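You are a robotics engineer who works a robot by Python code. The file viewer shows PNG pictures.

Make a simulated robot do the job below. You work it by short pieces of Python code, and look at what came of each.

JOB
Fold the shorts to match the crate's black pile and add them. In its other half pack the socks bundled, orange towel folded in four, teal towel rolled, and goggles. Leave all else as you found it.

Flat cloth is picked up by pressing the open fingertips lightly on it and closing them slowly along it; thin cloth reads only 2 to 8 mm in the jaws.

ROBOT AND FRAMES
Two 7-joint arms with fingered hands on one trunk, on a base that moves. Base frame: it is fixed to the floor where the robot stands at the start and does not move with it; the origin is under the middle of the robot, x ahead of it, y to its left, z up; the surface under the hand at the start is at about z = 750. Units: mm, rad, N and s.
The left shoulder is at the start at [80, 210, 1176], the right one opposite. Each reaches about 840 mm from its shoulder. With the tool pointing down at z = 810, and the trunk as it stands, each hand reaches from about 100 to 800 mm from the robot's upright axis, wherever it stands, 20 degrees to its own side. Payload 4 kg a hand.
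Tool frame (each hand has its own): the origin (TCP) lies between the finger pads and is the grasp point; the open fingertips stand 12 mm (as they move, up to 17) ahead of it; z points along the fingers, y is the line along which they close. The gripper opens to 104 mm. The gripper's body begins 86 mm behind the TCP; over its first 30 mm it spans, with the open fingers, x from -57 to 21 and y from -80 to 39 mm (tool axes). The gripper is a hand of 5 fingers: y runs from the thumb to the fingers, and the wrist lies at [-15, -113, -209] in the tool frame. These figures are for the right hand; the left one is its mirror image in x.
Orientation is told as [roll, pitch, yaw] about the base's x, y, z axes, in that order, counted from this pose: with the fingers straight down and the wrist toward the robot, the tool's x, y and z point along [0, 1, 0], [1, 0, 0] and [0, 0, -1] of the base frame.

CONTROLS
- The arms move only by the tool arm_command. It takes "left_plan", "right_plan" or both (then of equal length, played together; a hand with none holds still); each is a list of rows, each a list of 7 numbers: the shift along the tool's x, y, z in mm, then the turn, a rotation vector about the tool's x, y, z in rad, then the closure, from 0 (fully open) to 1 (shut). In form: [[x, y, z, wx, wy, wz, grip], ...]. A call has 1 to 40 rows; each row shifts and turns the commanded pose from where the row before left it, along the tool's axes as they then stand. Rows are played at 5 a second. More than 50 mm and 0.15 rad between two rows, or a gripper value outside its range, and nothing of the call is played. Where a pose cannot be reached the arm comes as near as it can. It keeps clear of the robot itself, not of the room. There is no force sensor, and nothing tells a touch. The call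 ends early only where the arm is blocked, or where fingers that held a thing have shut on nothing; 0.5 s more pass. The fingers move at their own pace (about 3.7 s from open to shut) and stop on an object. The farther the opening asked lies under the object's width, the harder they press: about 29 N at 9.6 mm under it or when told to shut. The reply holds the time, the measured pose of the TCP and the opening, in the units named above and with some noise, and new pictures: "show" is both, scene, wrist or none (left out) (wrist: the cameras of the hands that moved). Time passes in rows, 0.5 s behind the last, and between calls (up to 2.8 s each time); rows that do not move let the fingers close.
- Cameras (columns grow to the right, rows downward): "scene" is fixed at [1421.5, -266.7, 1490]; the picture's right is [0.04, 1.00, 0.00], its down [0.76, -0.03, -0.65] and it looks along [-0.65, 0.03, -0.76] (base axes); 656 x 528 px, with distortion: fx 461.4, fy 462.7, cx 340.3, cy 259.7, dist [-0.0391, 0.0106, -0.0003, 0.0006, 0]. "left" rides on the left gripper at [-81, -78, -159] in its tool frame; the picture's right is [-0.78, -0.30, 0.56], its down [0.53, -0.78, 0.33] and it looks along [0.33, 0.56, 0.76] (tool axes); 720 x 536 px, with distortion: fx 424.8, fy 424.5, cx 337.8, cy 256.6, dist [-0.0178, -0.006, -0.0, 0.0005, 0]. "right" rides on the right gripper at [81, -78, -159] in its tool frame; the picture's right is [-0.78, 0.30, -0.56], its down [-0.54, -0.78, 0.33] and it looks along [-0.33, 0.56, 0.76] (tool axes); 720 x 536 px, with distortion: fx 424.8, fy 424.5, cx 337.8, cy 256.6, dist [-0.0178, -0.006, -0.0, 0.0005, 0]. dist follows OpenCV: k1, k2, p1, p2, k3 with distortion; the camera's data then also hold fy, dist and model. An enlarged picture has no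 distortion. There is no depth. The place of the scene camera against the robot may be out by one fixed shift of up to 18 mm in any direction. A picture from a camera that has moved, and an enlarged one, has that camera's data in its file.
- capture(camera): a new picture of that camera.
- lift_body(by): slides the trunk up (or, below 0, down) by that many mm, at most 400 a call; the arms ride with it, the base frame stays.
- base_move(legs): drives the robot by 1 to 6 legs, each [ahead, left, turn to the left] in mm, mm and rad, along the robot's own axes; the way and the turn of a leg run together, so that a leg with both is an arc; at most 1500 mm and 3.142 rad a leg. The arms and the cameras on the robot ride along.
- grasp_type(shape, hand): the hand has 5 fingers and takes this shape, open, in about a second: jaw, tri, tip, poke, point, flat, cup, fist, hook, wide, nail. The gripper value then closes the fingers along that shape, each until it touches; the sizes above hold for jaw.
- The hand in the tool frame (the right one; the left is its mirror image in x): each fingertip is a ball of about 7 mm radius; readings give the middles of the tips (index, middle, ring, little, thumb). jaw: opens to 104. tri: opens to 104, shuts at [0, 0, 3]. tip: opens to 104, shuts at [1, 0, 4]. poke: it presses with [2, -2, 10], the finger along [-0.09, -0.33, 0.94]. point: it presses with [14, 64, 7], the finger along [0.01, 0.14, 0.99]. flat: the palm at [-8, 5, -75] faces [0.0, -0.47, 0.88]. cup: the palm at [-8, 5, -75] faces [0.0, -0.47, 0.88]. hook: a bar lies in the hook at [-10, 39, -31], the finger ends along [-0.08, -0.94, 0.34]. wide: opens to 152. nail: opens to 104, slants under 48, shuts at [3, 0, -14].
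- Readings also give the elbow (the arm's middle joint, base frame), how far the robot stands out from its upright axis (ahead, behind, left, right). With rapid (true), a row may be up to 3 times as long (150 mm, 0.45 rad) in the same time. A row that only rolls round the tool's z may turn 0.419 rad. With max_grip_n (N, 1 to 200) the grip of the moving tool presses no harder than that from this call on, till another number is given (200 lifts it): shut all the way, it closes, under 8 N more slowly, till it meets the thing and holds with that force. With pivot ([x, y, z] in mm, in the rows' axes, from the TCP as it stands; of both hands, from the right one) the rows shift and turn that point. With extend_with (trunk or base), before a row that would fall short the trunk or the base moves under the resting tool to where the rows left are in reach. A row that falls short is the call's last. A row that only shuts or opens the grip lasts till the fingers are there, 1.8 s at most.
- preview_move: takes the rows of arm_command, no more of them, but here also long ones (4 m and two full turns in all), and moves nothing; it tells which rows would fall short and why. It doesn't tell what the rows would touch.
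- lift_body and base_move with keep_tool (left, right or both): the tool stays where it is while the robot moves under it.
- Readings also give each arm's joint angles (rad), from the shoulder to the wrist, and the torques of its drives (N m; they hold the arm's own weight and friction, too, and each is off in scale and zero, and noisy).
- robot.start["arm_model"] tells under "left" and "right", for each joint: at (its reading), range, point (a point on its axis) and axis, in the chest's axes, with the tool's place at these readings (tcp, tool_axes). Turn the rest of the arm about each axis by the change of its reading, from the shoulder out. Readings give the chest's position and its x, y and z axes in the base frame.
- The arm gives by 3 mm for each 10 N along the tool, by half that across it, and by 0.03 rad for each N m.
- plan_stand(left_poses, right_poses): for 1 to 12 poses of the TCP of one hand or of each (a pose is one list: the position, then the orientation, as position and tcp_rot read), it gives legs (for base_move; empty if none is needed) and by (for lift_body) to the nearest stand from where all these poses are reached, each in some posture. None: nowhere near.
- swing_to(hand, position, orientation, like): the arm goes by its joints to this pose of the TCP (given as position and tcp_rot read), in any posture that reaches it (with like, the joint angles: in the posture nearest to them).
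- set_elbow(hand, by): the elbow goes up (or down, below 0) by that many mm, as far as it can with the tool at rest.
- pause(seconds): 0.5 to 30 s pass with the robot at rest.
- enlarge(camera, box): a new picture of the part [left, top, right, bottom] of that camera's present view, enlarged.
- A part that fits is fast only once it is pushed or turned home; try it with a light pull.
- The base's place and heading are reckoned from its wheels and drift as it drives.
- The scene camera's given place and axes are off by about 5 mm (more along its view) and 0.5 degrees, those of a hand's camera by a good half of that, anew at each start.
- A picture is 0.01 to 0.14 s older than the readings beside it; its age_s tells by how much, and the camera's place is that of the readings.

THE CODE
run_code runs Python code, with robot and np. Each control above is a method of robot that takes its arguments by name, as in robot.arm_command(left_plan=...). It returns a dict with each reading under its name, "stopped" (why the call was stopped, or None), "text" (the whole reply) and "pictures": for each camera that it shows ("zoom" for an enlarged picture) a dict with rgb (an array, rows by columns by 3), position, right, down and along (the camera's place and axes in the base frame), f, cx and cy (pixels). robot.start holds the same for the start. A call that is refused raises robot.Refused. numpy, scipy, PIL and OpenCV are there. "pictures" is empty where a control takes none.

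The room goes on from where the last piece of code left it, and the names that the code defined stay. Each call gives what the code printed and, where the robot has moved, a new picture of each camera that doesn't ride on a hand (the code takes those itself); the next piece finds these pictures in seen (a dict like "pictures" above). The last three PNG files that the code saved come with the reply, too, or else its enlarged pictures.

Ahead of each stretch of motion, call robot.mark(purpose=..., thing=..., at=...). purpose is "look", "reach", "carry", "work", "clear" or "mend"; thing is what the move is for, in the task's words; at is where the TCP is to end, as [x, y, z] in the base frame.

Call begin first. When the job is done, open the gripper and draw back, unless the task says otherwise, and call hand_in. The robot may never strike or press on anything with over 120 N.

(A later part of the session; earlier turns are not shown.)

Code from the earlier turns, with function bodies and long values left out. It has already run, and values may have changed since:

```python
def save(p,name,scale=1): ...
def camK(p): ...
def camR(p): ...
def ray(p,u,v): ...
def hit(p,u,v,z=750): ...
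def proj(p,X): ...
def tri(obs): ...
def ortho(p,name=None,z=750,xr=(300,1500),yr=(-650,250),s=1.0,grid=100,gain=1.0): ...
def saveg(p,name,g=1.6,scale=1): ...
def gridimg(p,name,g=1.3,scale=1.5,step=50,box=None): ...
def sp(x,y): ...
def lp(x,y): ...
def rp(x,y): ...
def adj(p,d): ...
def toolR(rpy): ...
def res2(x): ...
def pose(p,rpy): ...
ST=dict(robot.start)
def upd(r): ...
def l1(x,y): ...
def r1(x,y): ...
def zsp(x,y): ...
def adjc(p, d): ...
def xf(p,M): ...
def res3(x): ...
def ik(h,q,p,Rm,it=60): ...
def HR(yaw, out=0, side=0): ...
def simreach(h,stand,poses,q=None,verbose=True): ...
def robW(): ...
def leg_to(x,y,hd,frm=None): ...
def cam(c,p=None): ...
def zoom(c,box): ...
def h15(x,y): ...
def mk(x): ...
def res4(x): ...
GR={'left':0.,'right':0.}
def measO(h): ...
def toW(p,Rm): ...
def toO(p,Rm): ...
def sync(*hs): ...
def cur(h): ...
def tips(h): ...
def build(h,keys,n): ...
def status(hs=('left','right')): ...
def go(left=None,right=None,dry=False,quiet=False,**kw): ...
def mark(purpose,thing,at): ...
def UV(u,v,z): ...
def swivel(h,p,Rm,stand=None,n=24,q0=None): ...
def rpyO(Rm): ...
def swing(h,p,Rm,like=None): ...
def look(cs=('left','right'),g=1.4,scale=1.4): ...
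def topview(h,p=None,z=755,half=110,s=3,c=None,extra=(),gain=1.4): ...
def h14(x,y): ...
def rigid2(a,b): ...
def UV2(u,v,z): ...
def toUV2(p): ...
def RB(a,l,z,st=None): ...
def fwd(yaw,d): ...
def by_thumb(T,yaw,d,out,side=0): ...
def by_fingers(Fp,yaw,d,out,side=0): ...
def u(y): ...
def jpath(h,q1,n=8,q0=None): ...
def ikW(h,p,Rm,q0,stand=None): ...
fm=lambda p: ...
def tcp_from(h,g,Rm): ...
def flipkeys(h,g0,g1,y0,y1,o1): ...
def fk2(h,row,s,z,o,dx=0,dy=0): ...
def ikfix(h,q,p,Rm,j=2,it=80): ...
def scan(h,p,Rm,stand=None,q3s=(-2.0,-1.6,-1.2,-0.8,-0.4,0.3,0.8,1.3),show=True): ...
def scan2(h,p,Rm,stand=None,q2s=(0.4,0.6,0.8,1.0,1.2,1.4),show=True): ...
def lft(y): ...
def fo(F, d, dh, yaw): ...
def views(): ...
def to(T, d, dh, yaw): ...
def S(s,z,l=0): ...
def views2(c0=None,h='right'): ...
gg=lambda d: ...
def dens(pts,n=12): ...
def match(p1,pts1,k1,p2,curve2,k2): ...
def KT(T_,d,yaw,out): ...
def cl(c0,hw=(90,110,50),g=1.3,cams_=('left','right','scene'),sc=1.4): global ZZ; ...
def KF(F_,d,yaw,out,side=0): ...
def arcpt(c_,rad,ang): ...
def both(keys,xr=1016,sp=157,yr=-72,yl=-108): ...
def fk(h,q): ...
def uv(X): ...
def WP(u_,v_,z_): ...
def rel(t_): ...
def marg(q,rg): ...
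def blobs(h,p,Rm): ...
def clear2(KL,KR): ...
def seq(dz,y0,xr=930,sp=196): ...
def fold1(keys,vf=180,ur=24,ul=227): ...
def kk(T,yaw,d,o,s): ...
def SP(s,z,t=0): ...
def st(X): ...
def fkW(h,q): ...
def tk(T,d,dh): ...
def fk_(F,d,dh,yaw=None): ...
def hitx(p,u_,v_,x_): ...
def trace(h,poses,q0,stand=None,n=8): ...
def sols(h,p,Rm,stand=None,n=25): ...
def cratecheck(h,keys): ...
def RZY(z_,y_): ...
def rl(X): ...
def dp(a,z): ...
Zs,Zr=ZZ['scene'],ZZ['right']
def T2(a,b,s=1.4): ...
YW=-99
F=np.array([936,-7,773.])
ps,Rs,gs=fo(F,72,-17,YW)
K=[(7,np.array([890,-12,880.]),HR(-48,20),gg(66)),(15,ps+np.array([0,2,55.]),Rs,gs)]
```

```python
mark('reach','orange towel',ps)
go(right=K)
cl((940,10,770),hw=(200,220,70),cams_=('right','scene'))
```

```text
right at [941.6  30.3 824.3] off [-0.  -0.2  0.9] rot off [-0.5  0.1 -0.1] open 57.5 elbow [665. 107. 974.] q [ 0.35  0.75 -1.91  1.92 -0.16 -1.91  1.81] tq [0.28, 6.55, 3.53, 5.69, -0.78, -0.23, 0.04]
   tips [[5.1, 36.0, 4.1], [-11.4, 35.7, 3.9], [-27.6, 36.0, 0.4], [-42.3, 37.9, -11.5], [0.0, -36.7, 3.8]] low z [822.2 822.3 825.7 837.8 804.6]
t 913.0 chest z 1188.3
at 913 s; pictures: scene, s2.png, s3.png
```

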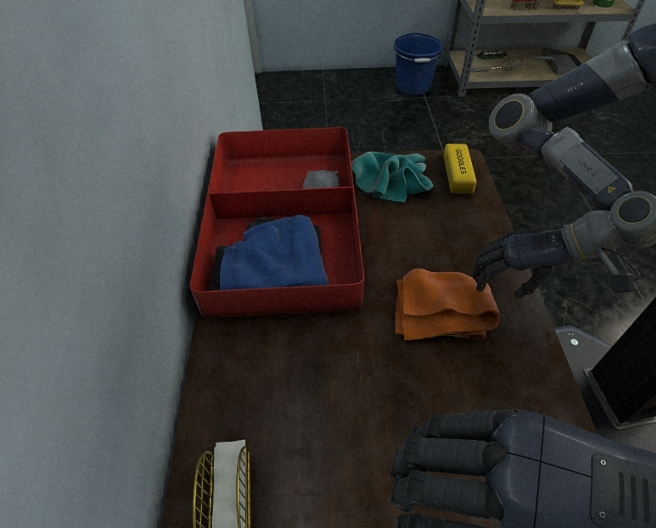

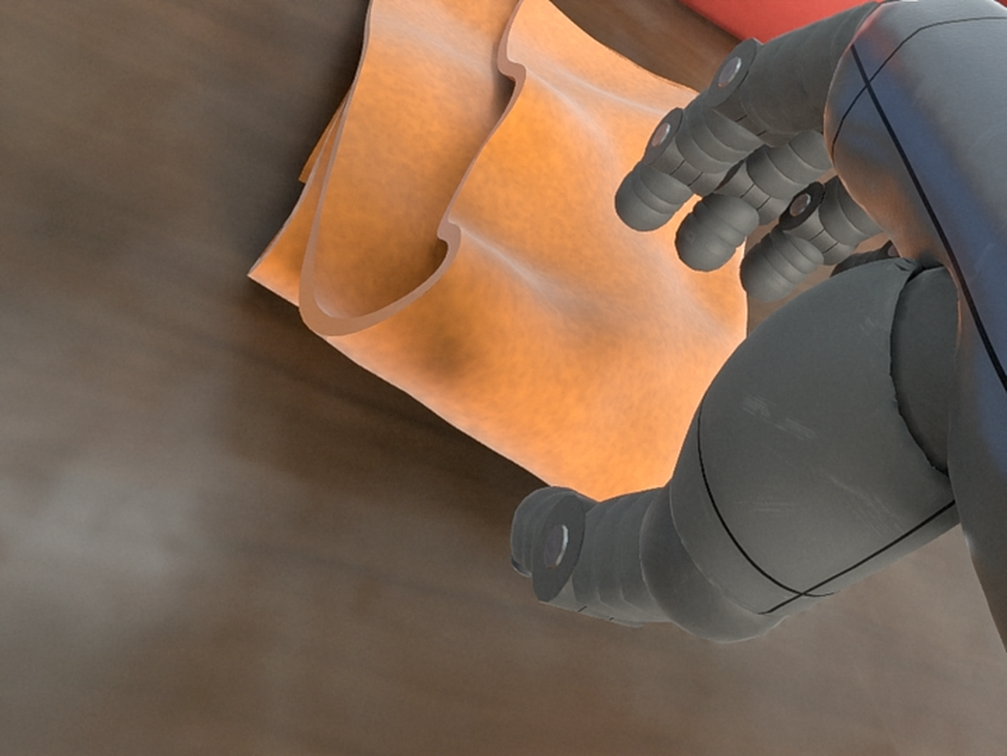

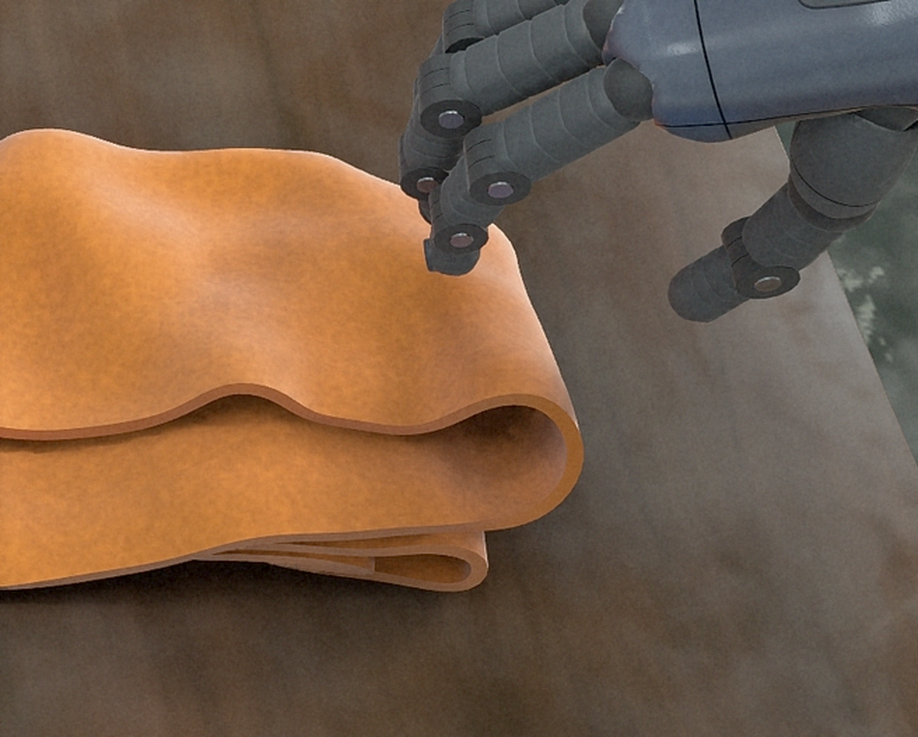

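```python
Zs,Zr=ZZ['scene'],ZZ['right']
for a,b in [(248,275),(400,388),(545,482)]: print(hit(Zr,a/1.4,b/1.4,755).round())
print(T2((487,565),(248,275)), T2((582,455),(335,335)), T2((520,395),(455,235)))
KS=[(5,*fo(F,72,-17,YW))]
for i,(d,dh) in enumerate([(61,-17),(50,-17),(39,-16.5),(30,-15.5)]):
    KS.append((7+2*i,*fo(F+[0,0,-0.5*i],d,dh-1+0.5*i*0,YW)))
for k in KS: print(k[0],k[1].round(),round(k[3],2),(k[1]+k[2]@np.array([0,-(14+104*(1-k[3]))/2,3])).round())
go(right=KS,dry=True)
```

```text
[1.004e+03 1.000e+00 7.550e+02]
[962.  15. 755.]
[918.  27. 755.]
(array([1003.,    4.,  763.]), array([2.7, 2.7])) (array([988.,  28., 791.]), array([3.4, 3.4])) (array([977.,   8., 809.]), array([1., 1.]))
5 [942.  28. 768.] 0.44 [947.  62. 757.]
7 [941.  23. 768.] 0.55 [945.  51. 756.]
9 [940.  17. 767.] 0.65 [943.  39. 755.]
11 [939.  12. 767.] 0.76 [942.  28. 755.]
13 [938.   8. 767.] 0.85 [940.  18. 756.]
right max step 17.6 rot 0.059
every row is in reach
right fingertips at the last pose, as now bent (base frame): [[964.0, -19.0, 784.0], [948.0, -17.0, 784.0], [931.0, -12.0, 787.0], [917.0, -5.0, 799.0], [966.0, 43.0, 745.0]]
right model: max err 0.2 lowest elbow [686. 115. 962.] last elbow [686. 115. 962.] q [ 0.28  0.68 -2.15  1.59 -0.47 -1.87  2.07]
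at 913 s; pictures: scene
```

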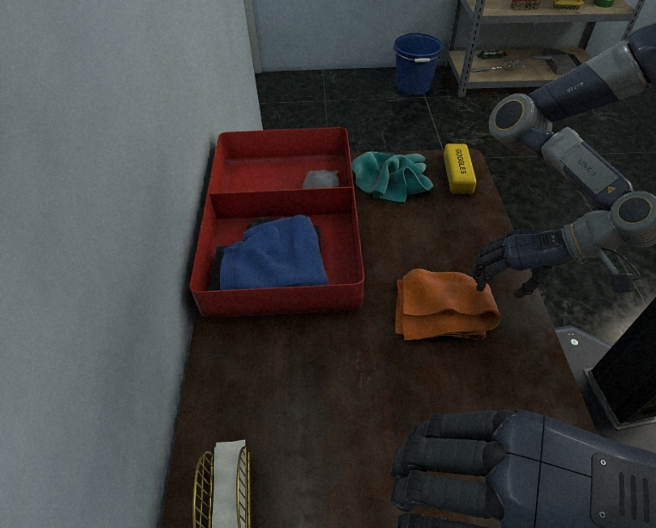

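```python
YW=-102
F=np.array([938,-15,773.])
KS=[(5,*fo(F,76,-17,YW))]
for i,(d,dh) in enumerate([(65,-17.5),(54,-17.5),(43,-17),(33,-16.5)]):
    KS.append((7+2*i,*fo(F+[0,0,-0.5*(i+1)],d,dh+0.3*i,YW)))
for k in KS: print(k[0],k[1].round(),round(k[3],2),(k[1]+k[2]@np.array([0,-(14+104*(1-k[3]))/2,3])).round(1))
go(right=KS,dry=True)
go(right=KS,max_grip_n=14)
cl((940,10,770),hw=(200,200,60),cams_=('right','scene'))
```

```text
5 [946.  22. 768.] 0.4 [953.4  57.7 757. ]
7 [945.  17. 768.] 0.51 [951.1  46.5 756. ]
9 [944.  11. 767.] 0.62 [948.7  35.4 755.7]
11 [942.   6. 767.] 0.72 [946.3  24.3 756. ]
13 [941.   1. 767.] 0.82 [944.1  13.9 756.3]
right max step 17.6 rot 0.051
every row is in reach
right fingertips at the last pose, as now bent (base frame): [[966.0, -26.0, 781.0], [949.0, -23.0, 781.0], [933.0, -19.0, 785.0], [919.0, -12.0, 796.0], [971.0, 38.0, 747.0]]
right model: max err 0.2 lowest elbow [687. 115. 962.] last elbow [687. 115. 962.] q [ 0.27  0.68 -2.04  1.6  -0.39 -1.85  2.02]
right at [942.7   1.5 768.7] off [1.3 0.4 2. ] rot off [-0.2  0.2  0. ] open 17.5 elbow [686. 116. 960.] q [ 0.26  0.68 -2.03  1.6  -0.4  -1.86  2.02] tq [0.47, 6.4, 2.67, 4.92, -0.42, -0.47, 0.03]
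   tips [[5.1, 12.5, 3.1], [-11.3, 14.3, 3.3], [-28.1, 12.3, -0.5], [-42.3, 12.3, -11.7], [0.9, -8.0, -0.5]] low z [764.9 765.6 768.1 777.9 758.3]
t 916.1 chest z 1188.2
at 916 s; pictures: scene, s2.png, s3.png
```

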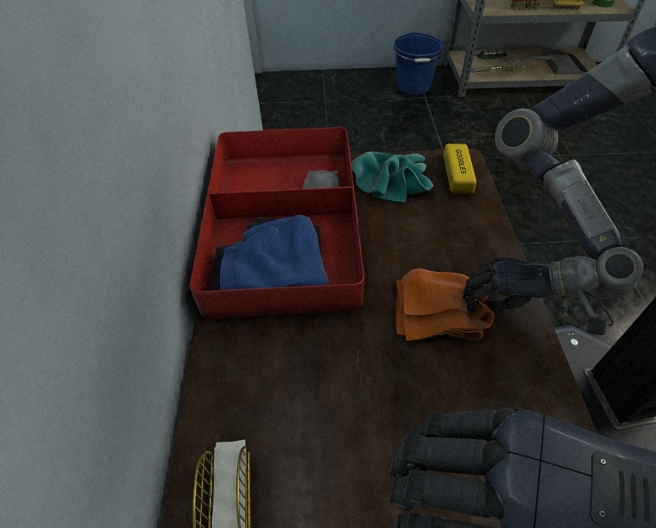

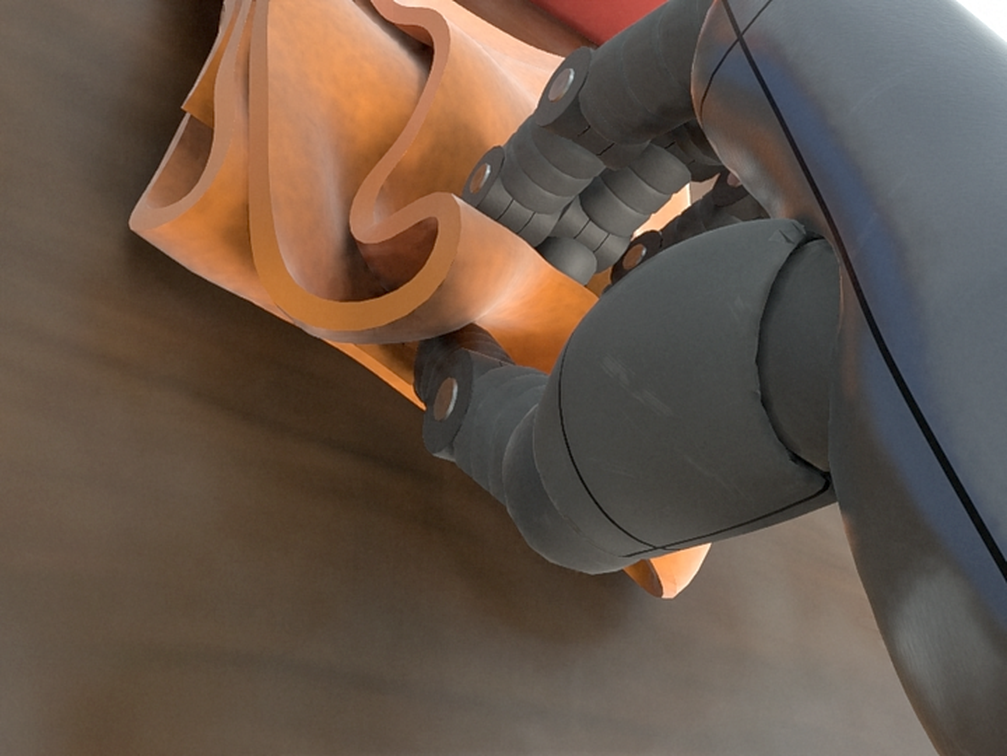

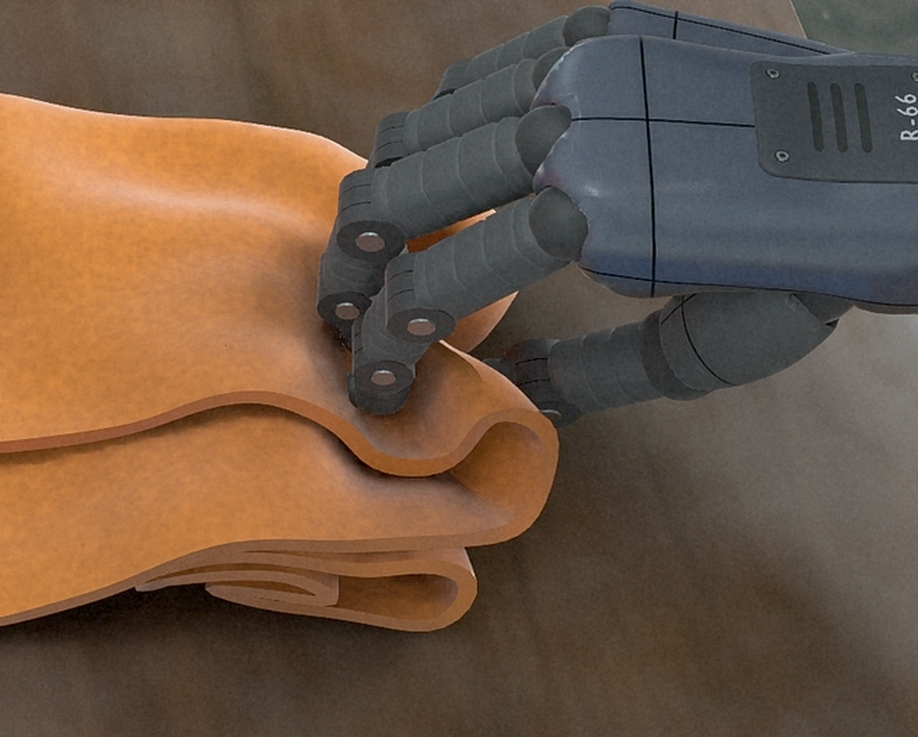

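```python
Zs,Zr=ZZ['scene'],ZZ['right']
for a,b in [(130,232),(300,330),(425,408)]: print(hit(Zr,a/1.4,b/1.4,753).round())
YW=-104
F2=np.array([934,-44,772.])
K=[(3,*fo(np.array([938,-16,786.]),44,-22,YW)),(8,*fo(np.array([936,-36,792.]),72,-30,YW)),(12,*fo(F2+[0,0,5],88,-21,YW)),(14,*fo(F2,88,-17.5,YW))]
for k in K: print(k[0],k[1].round(),round(k[3],2),(k[1]+k[2]@np.array([0,-(14+104*(1-k[3]))/2,3])).round(1))
go(right=K,dry=True)
```

```text
[1003.   -7.  753.]
[971.  -0. 753.]
[944.   7. 753.]
3 [943.   4. 778.] 0.71 [947.3  21.5 764.9]
8 [944.  -3. 781.] 0.44 [951.9  27.9 762.9]
12 [945.  -2. 770.] 0.29 [954.7  39.2 757. ]
14 [945.  -1. 767.] 0.29 [954.9  39.9 755.5]
right max step 5.5 rot 0.047
every row is in reach
right fingertips at the last pose, as now bent (base frame): [[972.0, -8.0, 767.0], [955.0, -6.0, 768.0], [939.0, 0.0, 770.0], [926.0, 4.0, 782.0], [972.0, 13.0, 766.0]]
right model: max err 0.1 lowest elbow [695. 118. 958.] last elbow [668. 119. 963.] q [ 0.36  0.7  -1.86  1.68 -0.14 -1.73  1.85]
at 916 s; pictures: scene
```

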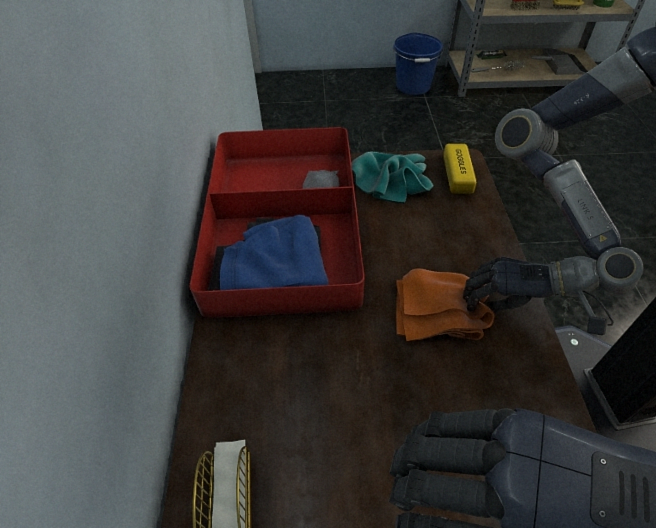

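```python
mark('mend','orange towel',K[-1][1])
go(right=K,max_grip_n=200)
cl((940,0,770),hw=(200,200,60),cams_=('right','scene'))
```

```text
right at [945.6  -2.3 771.1] off [ 0.9 -0.9  3.9] rot off [-0.5 -0.1 -0.1] open 75.0 elbow [668. 119. 962.] q [ 0.35  0.7  -1.85  1.7  -0.15 -1.75  1.85] tq [0.18, 5.21, 2.46, 3.65, 0.2, 0.23, -0.08]
   tips [[6.4, 45.9, 3.8], [-10.9, 45.6, 4.6], [-28.1, 43.8, 1.2], [-42.3, 45.6, -13.6], [0.2, -44.1, 3.2]] low z [769.9 769.  771.9 786.7 751.9]
t 919.4 chest z 1187.6
at 919 s; pictures: scene, s2.png, s3.png
```

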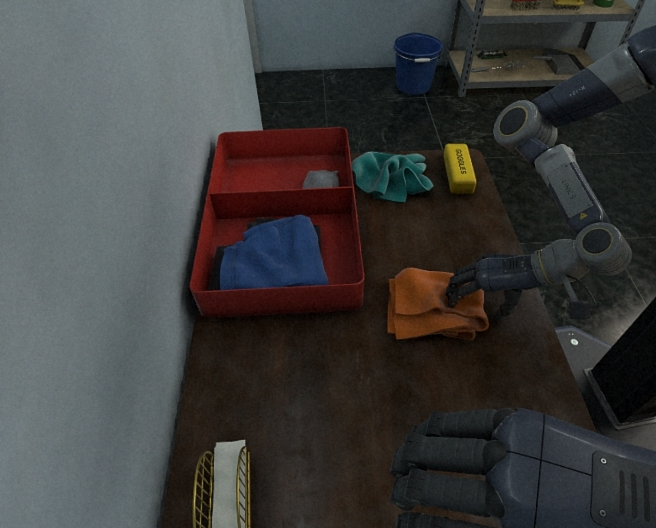

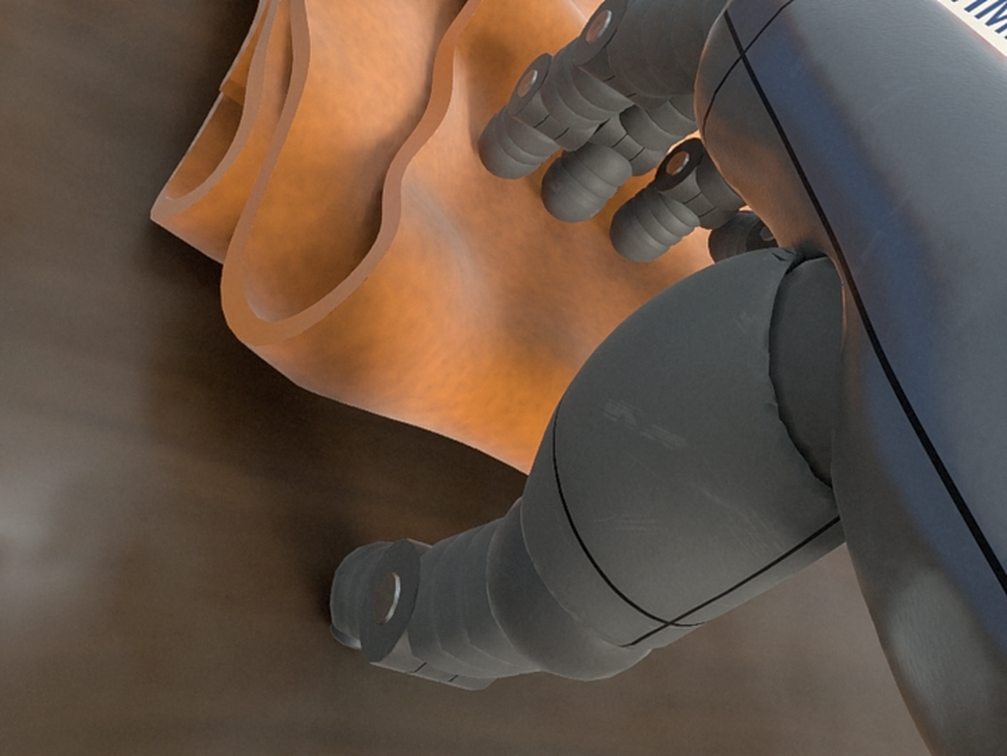

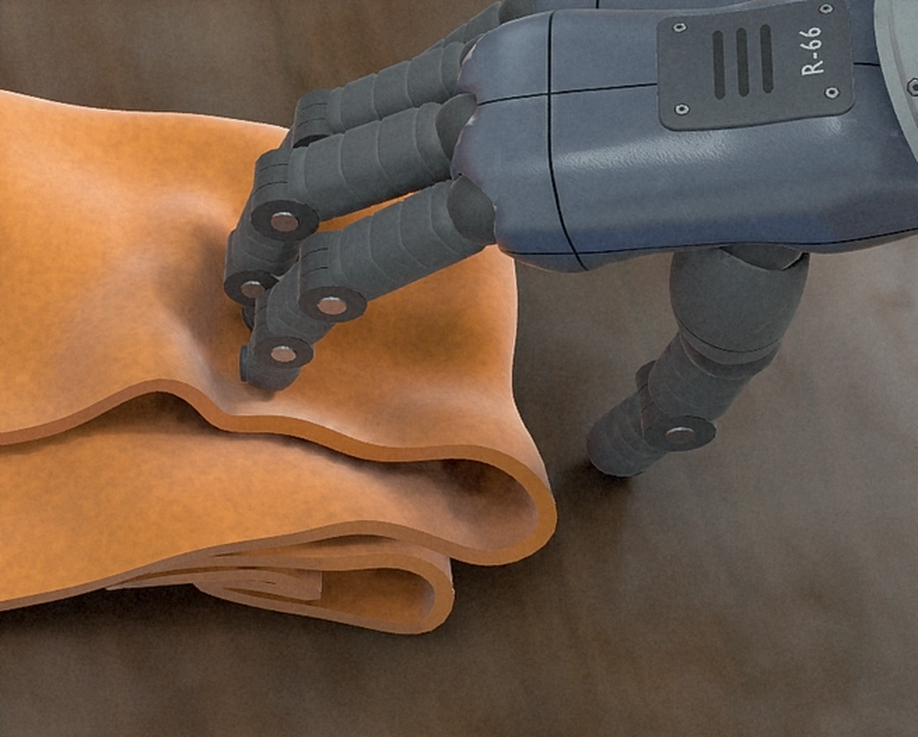

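```python
Zs,Zr=ZZ['scene'],ZZ['right']
for a,b in [(150,215),(222,262),(300,385),(420,428),(528,475)]: print(hit(Zr,a/1.4,b/1.4,755).round(),hit(Zr,a/1.4,b/1.4,765).round())
F3=np.array([934,-44,774.5])
K=[(1,*fo(F3,86,-20,YW)),(3,*fo(F3,76,-20.5,YW)),(5,*fo(F3,65,-20.5,YW)),(7,*fo(F3,54,-20,YW)),(9,*fo(F3+[0,0,-0.5],44,-19,YW))]
for k in K: print(k[0],k[1].round(),round(k[3],2),(k[1]+k[2]@np.array([0,-(14+104*(1-k[3]))/2,3])).round(1))
go(right=K,dry=True)
mark('reach','orange towel',K[-1][1])
go(right=K)
cl((940,-15,770),hw=(200,200,60),cams_=('right','scene'))
```

```text
[1005.  -18.  755.] [1008.  -12.  765.]
[991. -14. 755.] [995.  -8. 765.]
[974.   5. 755.] [978.  10. 765.]
[949.   7. 755.] [955.  12. 765.]
[923.  10. 755.] [931.  15. 765.]
1 [944.  -3. 768.] 0.31 [954.3  37.4 755.5]
3 [943.  -7. 768.] 0.4 [951.8  27.3 755. ]
5 [942. -13. 768.] 0.51 [949.   16.2 754.9]
7 [940. -18. 768.] 0.62 [946.2   5.  755.4]
9 [939. -23. 768.] 0.71 [943.7  -5.1 755.9]
right max step 2.8 rot 0.035
every row is in reach
right fingertips at the last pose, as now bent (base frame): [[961.0, -60.0, 785.0], [945.0, -56.0, 785.0], [929.0, -50.0, 787.0], [916.0, -43.0, 801.0], [973.0, 21.0, 747.0]]
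right model: max err 0.2 lowest elbow [670. 119. 962.] last elbow [681. 114. 964.] q [ 0.3   0.7  -1.96  1.58 -0.34 -1.79  1.97]
right at [940.2 -23.4 771.4] off [ 1.  -0.4  3.3] rot off [-0.2 -0.2  0.2] open 23.0 elbow [680. 112. 965.] q [ 0.29  0.7  -1.96  1.59 -0.34 -1.8   1.97] tq [0.51, 6.22, 3.19, 4.23, -0.2, -0.12, -0.06]
   tips [[4.4, 19.2, 4.4], [-10.6, 20.3, 3.2], [-27.6, 18.5, 0.3], [-42.7, 19.1, -12.1], [1.8, -4.8, -1.7]] low z [768.8 770.3 772.1 783.4 763.8]
t 921.7 chest z 1188.8
at 922 s; pictures: scene, s2.png, s3.png
```

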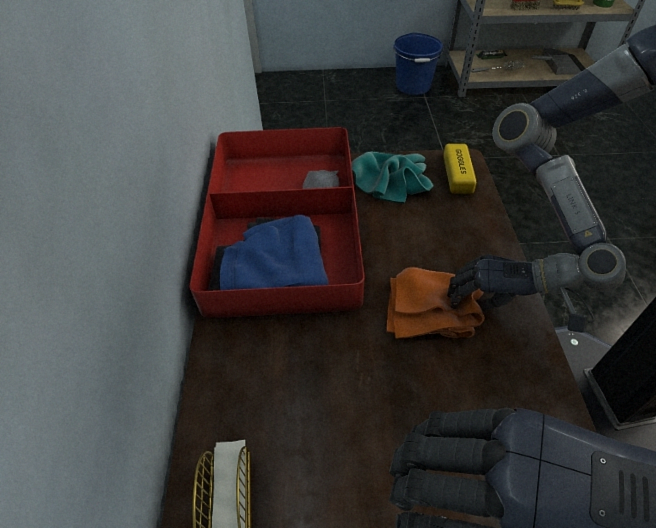

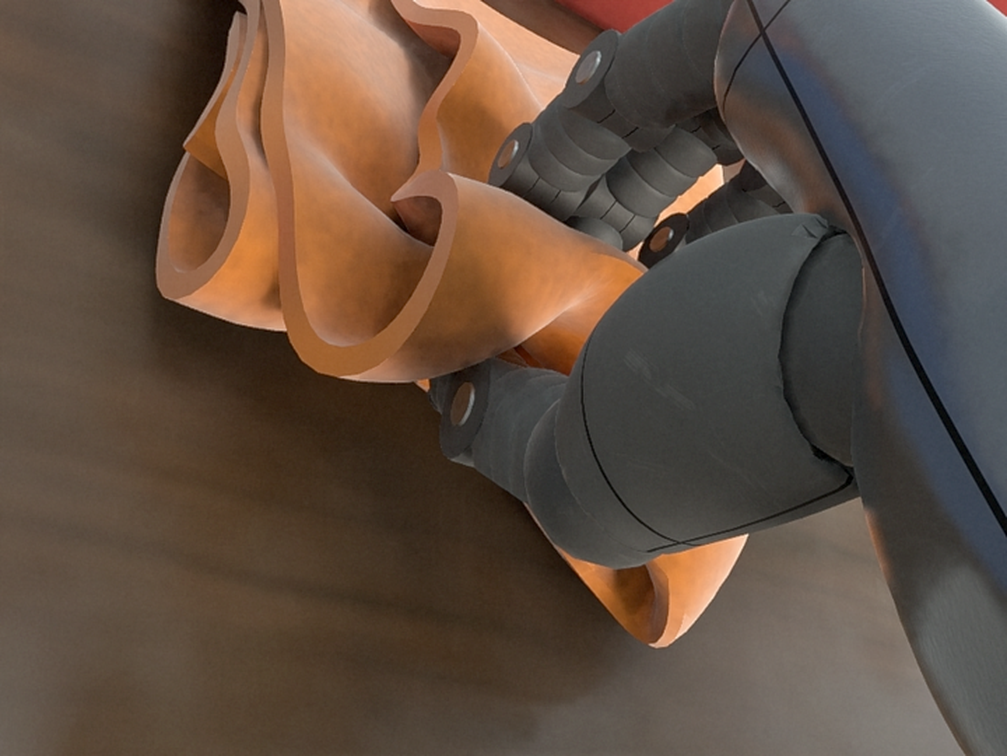

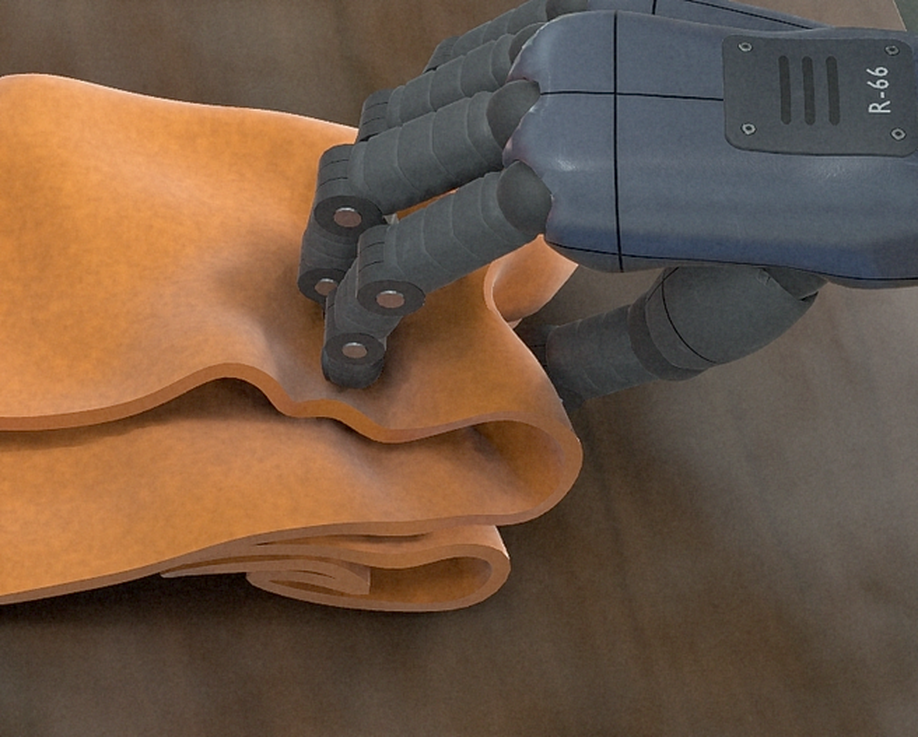

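```python
Zs,Zr=ZZ['scene'],ZZ['right']
print(tips('right').round())
for a,b in [(160,290),(290,330),(425,385),(530,505),(600,590),(655,645)]: print(hit(Zr,a/1.4,b/1.4,755).round(),hit(Zr,a/1.4,b/1.4,768).round())
z=zoom('right',[300,240,440,400]); saveg(z,'s1.png',2.0,1.5)
z=zoom('scene',[460,275,510,325]); saveg(z,'s2.png',2.0,1.4)
```

```text
[[940. -43. 776.]
 [925. -40. 777.]
 [909. -33. 779.]
 [896. -25. 790.]
 [943. -19. 771.]]
[998. -23. 755.] [1003.  -11.  768.]
[974. -23. 755.] [982. -11. 768.]
[946. -21. 755.] [957.  -9. 768.]
[925.  -2. 755.] [938.   8. 768.]
[911.  12. 755.] [925.  20. 768.]
[900.  20. 755.] [915.  27. 768.]
at 922 s; pictures: s1.png, s2.png
```

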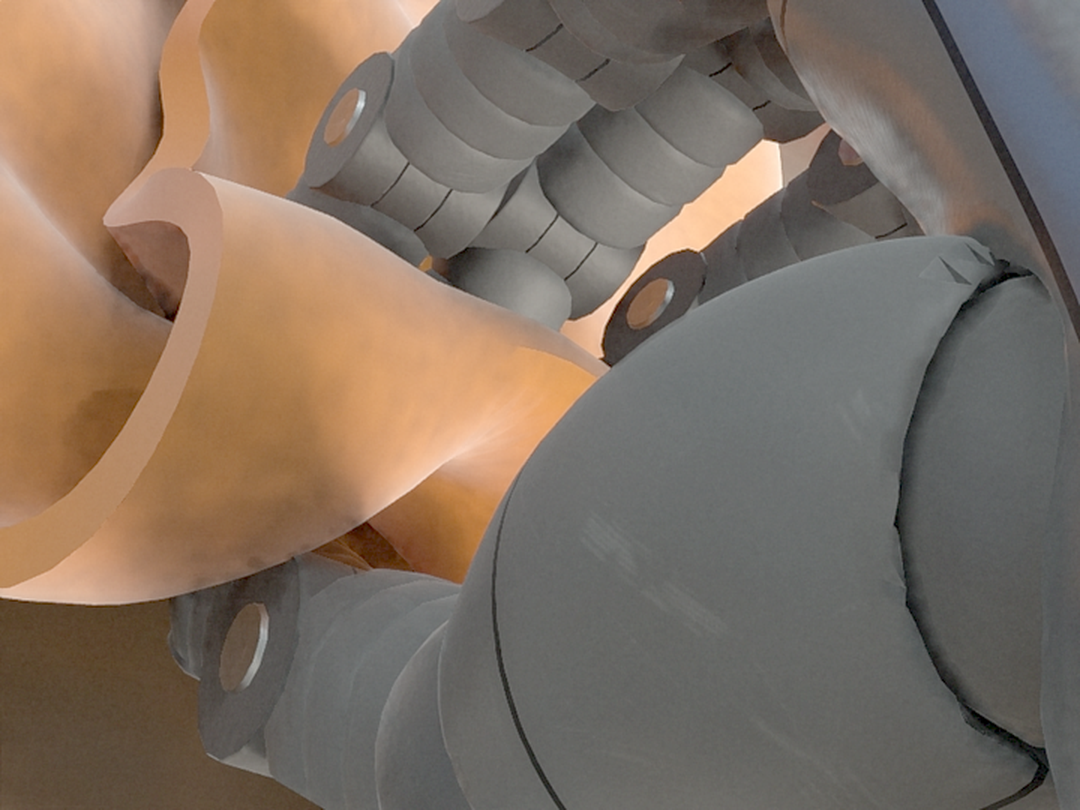

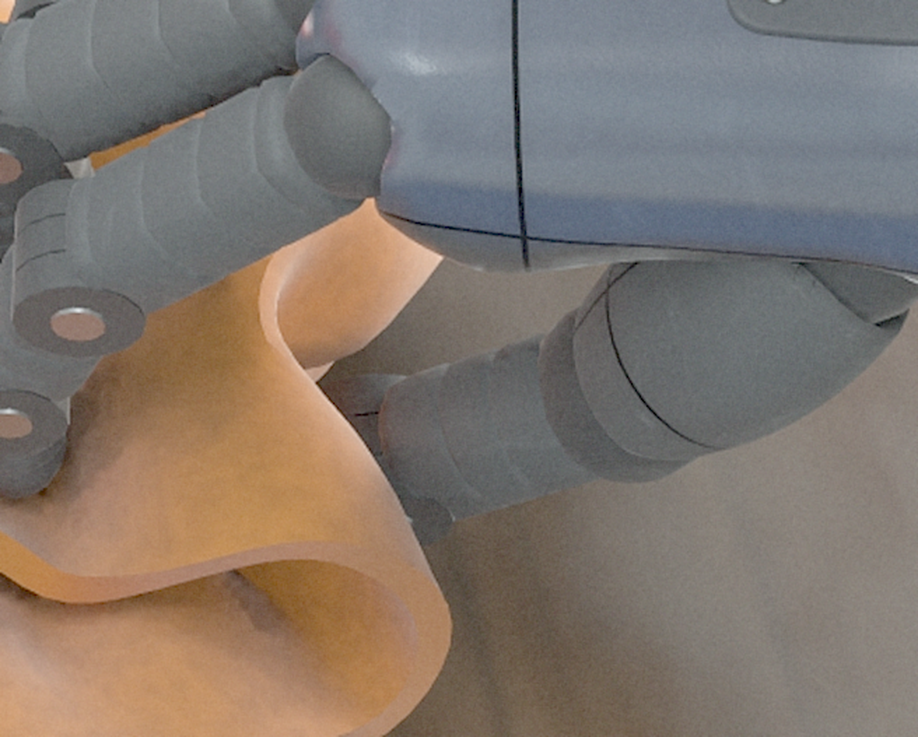

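```python
zs=z
zr=zoom('right',[300,240,440,400])
X,e=tri([(zr,245/1.5,648/1.5),(zs,422/1.4,512/1.4)]); print(X.round(1),e)
for xx in (950,955,960): print(hitx(zr,245/1.5,648/1.5,xx).round(1))
print(np.ravel(proj(zr,tips('right')[4]))*1.5, np.ravel(proj(zs,tips('right')[4]))*1.4)
print(ST['right_fingertips'], GR)
```

```text
[958.3   4.1 780.1] [np.float64(2.0001460906758433), np.float64(2.000146090675886)]
[950.   -5.7 767.9]
[ 9.550e+02 -9.000e-01  7.735e+02]
[960.    3.9 779.1]
[310.45612061 517.88034925] [191.59427132 476.10956   ]
[[4.4, 19.2, 4.4], [-10.6, 20.3, 3.2], [-27.6, 18.5, 0.3], [-42.7, 19.1, -12.1], [1.8, -4.8, -1.7]] {'left': 0.55, 'right': 0.7115384615384616}
at 922 s; pictures: 1418_zoom.png
```

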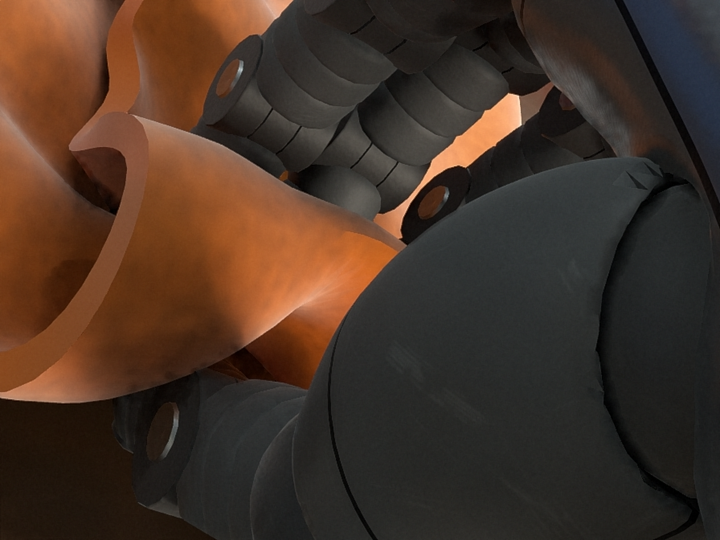

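```python
sc=cam('scene')
ze=zoom('scene',[480,170,640,470]); saveg(ze,'s1.png',1.8,1.4)
print(ze['rgb'].shape)
for yb in (600,650):
  for xp in (935,850):
    st_=(928.9,yb,-82.7,1188)
    for o in (45,):
        s=sols('right',np.array([xp,148,752.]),HR(-90,o),st_,25)
        print(yb,xp,o,[(round(float(m),2),q.round(2).tolist(),el.round().tolist()) for m,q,el in s[:2]])
        q,e,el=ikW('right',np.array([xp,148,752.]),HR(-90,o),ST['right_joint angles'],st_); print('   from now',round(e,1),q.round(2),el.round())
print({k:v for k,v in ST.items() if 'stand' in k or 'out' in k})
```

```text
(527, 656, 3)
600 935 45 [(0.85, [0.32, -0.3, -0.84, 1.41, -2.0, -0.72, 1.95], [736.0, 598.0, 905.0]), (0.85, [0.34, -0.3, -0.85, 1.41, 1.12, 0.71, -1.19], [738.0, 600.0, 906.0])]
   from now 0.2 [ 0.32  0.73 -2.3   1.41 -0.65 -1.72  2.21] [676. 293. 975.]
600 850 45 [(0.77, [-0.27, -0.38, -0.18, 1.55, -1.97, -0.62, 2.06], [679.0, 614.0, 917.0]), (0.7, [0.27, -0.45, -0.44, 1.55, 0.71, 0.44, -0.82], [743.0, 642.0, 925.0])]
   from now 111.8 [ 0.92  0.27 -1.96  1.49 -1.32 -1.31  1.71] [642. 395. 920.]
650 935 45 [(1.09, [-0.41, -0.06, -0.27, 1.33, -1.68, -0.81, 1.86], [707.0, 576.0, 890.0]), (1.06, [-0.81, -0.06, 0.09, 1.33, 1.49, 0.84, -1.29], [702.0, 571.0, 890.0])]
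   from now 0.1 [ 0.33  0.78 -2.23  1.33 -0.63 -1.58  2.21] [672. 334. 985.]
650 850 45 [(0.85, [0.4, -0.3, -0.55, 1.46, 0.82, 0.37, -0.91], [750.0, 651.0, 907.0]), (0.8, [0.61, -0.35, -0.65, 1.46, 0.55, 0.32, -0.72], [775.0, 656.0, 912.0])]
   from now 0.0 [ 1.03  0.63 -2.36  1.46 -1.08 -1.26  2.08] [574. 441. 955.]
{'stands out': [700.0, 270.0, 540.0, 340.0], "left joints allow a turn about the tool's z of": [1.047, -0.175], "right joints allow a turn about the tool's z of": [2.094, -2.094], 'right hand out of reach, approached as far as the arm can': "row 4 (row 4: the arm would meet the robot's body; short by 5.0 mm and 0.035 rad)"}
at 922 s; pictures: s1.png
```

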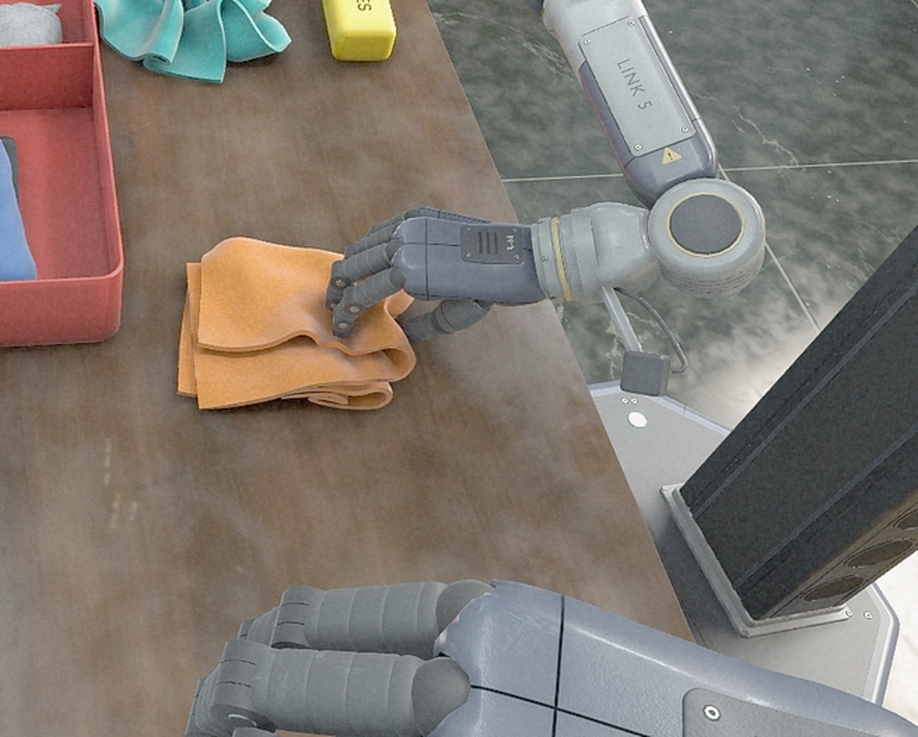

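```python
for a,b in [(427,0),(520,222),(590,390),(690,632)]: print(hit(ze,a/1.4,b/1.4,750).round())
K=[(7,*fo(np.array([934,-44,782.]),80,-22,YW)),(11,*fo(np.array([933,-58,815.]),80,-8,YW)),(16,*fo(np.array([929,-98,800.]),80,24,-102)),(20,*fo(np.array([929,-98,769.]),80,26,-102))]
for k in K: print(k[0],k[1].round(),round(k[3],2),(k[1]+k[2]@np.array([0,-(14+104*(1-k[3]))/2,3])).round(1))
go(right=K,dry=True)
```

```text
[521. 135. 750.]
[820. 139. 750.]
[986. 141. 750.]
[1169.  142.  750.]
7 [944.  -6. 775.] 0.37 [952.7  30.9 761. ]
11 [943. -19. 815.] 0.37 [952.3  19.3 808. ]
16 [937. -62. 816.] 0.37 [944.8 -23.6 825. ]
20 [937. -62. 786.] 0.37 [944.7 -24.3 795.9]
right max step 13.9 rot 0.081
every row is in reach
right fingertips at the last pose, as now bent (base frame): [[966.0, -71.0, 778.0], [950.0, -69.0, 777.0], [933.0, -64.0, 782.0], [918.0, -66.0, 793.0], [965.0, -43.0, 789.0]]
right model: max err 0.2 lowest elbow [679. 117. 964.] last elbow [656.  98. 988.] q [ 0.39  0.84 -1.39  1.47  0.53 -1.56  1.31]
at 922 s; pictures: scene
```

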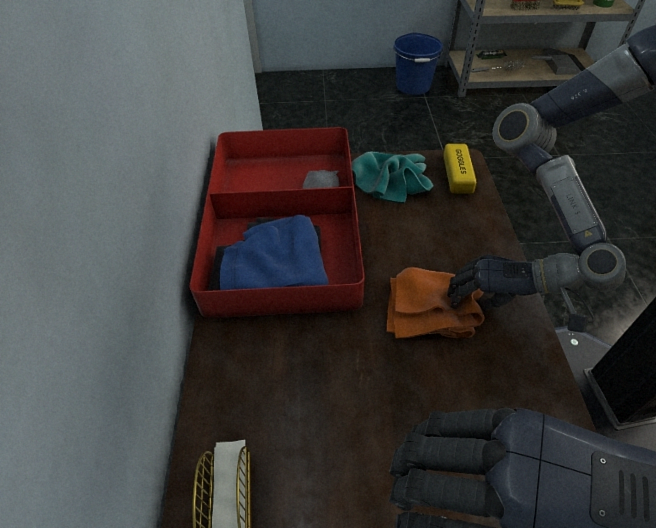

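```python
mark('mend','orange towel',K[-1][1])
go(right=K)
cl((930,-70,770),hw=(200,260,75),cams_=('right','scene'))
```

```text
right at [937.2 -63.  788.6] off [ 0.6 -0.8  2.8] rot off [-0.6 -0.1  0.1] open 65.5 elbow [653.  97. 986.] q [ 0.39  0.84 -1.39  1.49  0.52 -1.57  1.32] tq [0.45, 8.16, 3.51, 3.97, -0.21, -0.09, 0.04]
   tips [[6.6, 39.1, 4.0], [-11.6, 39.2, 4.6], [-26.9, 40.1, -0.3], [-41.5, 43.5, -12.0], [-0.2, -42.7, 2.5]] low z [765.5 764.8 769.1 779.1 792.7]
t 926.7 chest z 1187.7
at 927 s; pictures: scene, s2.png, s3.png
```

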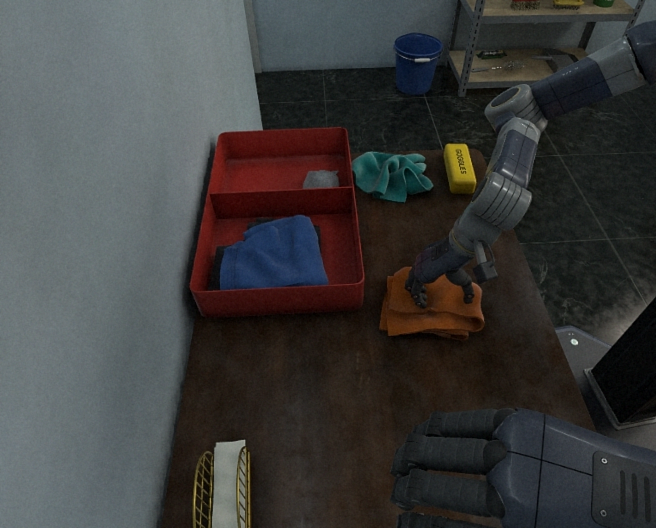

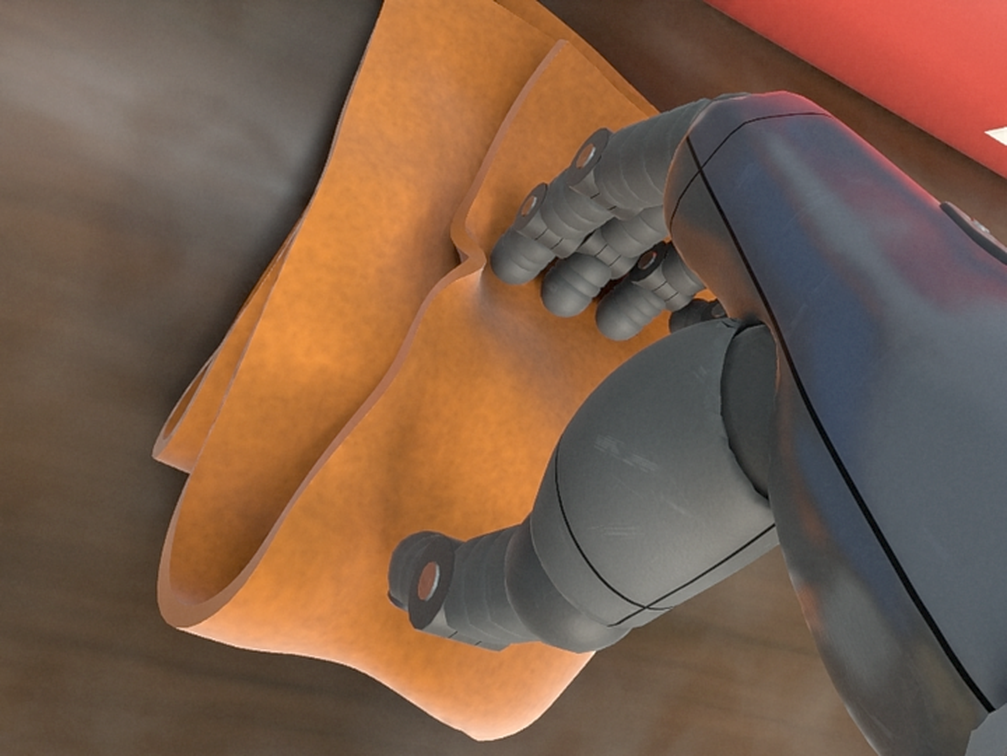

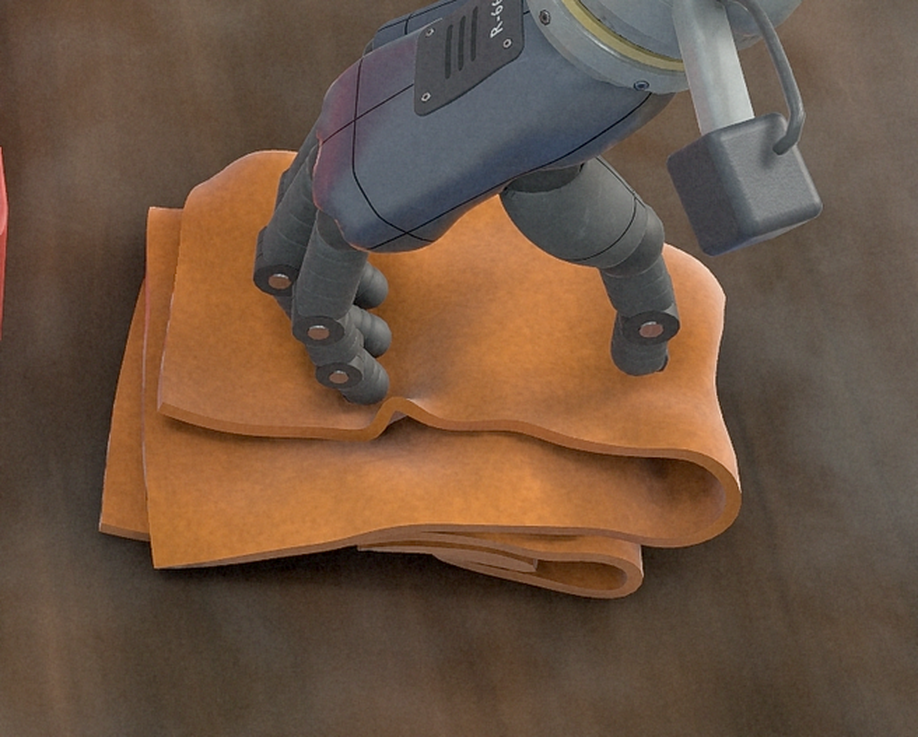

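```python
Zs,Zr=ZZ['scene'],ZZ['right']
for nm,(a,b,zz) in dict(c1=(160,408,768),c2=(153,566,760),c3=(100,528,755),c4=(535,568,757),topTube=(740,490,775),botTube=(642,572,758),spineL=(148,208,765),apex=(724,295,765)).items():
    print(nm,hit(Zs,a/1.4,b/1.4,zz).round())
x,y,hd,zc=robW()
leg=leg_to(x,y+215,hd); print(leg)
p,Rm=cur('right')
mark('carry','orange towel',p+[0,215,0])
r=upd(robot.base_move(legs=[leg])); print(r['stopped']); sync(); status(); print(robW())
cl((930,150,755),hw=(200,300,85),cams_=('right','scene'))
```

```text
c1 [ 938. -163.  768.]
c2 [ 989. -170.  760.]
c3 [ 972. -184.  755.]
c4 [993. -57. 757.]
topTube [980.   3. 775.]
botTube [996. -26. 758.]
spineL [ 859. -158.  765.]
apex [902.  20. 765.]
[-213.25016360278372, 27.374581702483674, 0.0]
stopped in leg 1: the robot was blocked (the scanner: something stands in an arm's way); the commanded pose is now the measured one
left at [1333.3  -17.6 1150.2] off [0. 0. 0.] rot off [0. 0. 0.] open 47.5 elbow [1434.  454. 1210.] q [ 1.11  1.66 -1.34  1.21  2.11 -0.79 -0.58] tq [0.65, 12.27, 5.72, 0.34, 0.38, 1.12, -0.01]
   tips [[-5.6, 31.1, 4.4], [11.0, 29.5, 3.6], [27.0, 30.8, 1.2], [42.8, 33.4, -11.6], [0.7, -31.8, 3.4]] low z [1153.9 1153.9 1156.7 1169.2 1125.2]
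right at [935.8 110.2 789.9] off [0. 0. 0.] rot off [0. 0. 0.] open 65.2 elbow [653. 270. 986.] q [ 0.39  0.85 -1.39  1.49  0.51 -1.57  1.33] tq [0.14, 9.52, 4.6, 4.06, -0.27, 0.27, -0.04]
   tips [[5.7, 40.2, 3.7], [-11.3, 39.7, 3.9], [-26.6, 41.0, 0.1], [-41.5, 43.5, -12.0], [0.7, -40.1, 3.3]] low z [766.8 766.7 769.9 780.6 792.3]
t 935.6 chest z 1187.6
(np.float64(928.6626170108124), np.float64(583.6589447954852), np.float64(-82.75473654837354), np.float64(1187.6))
at 936 s; pictures: scene, s2.png, s3.png
```

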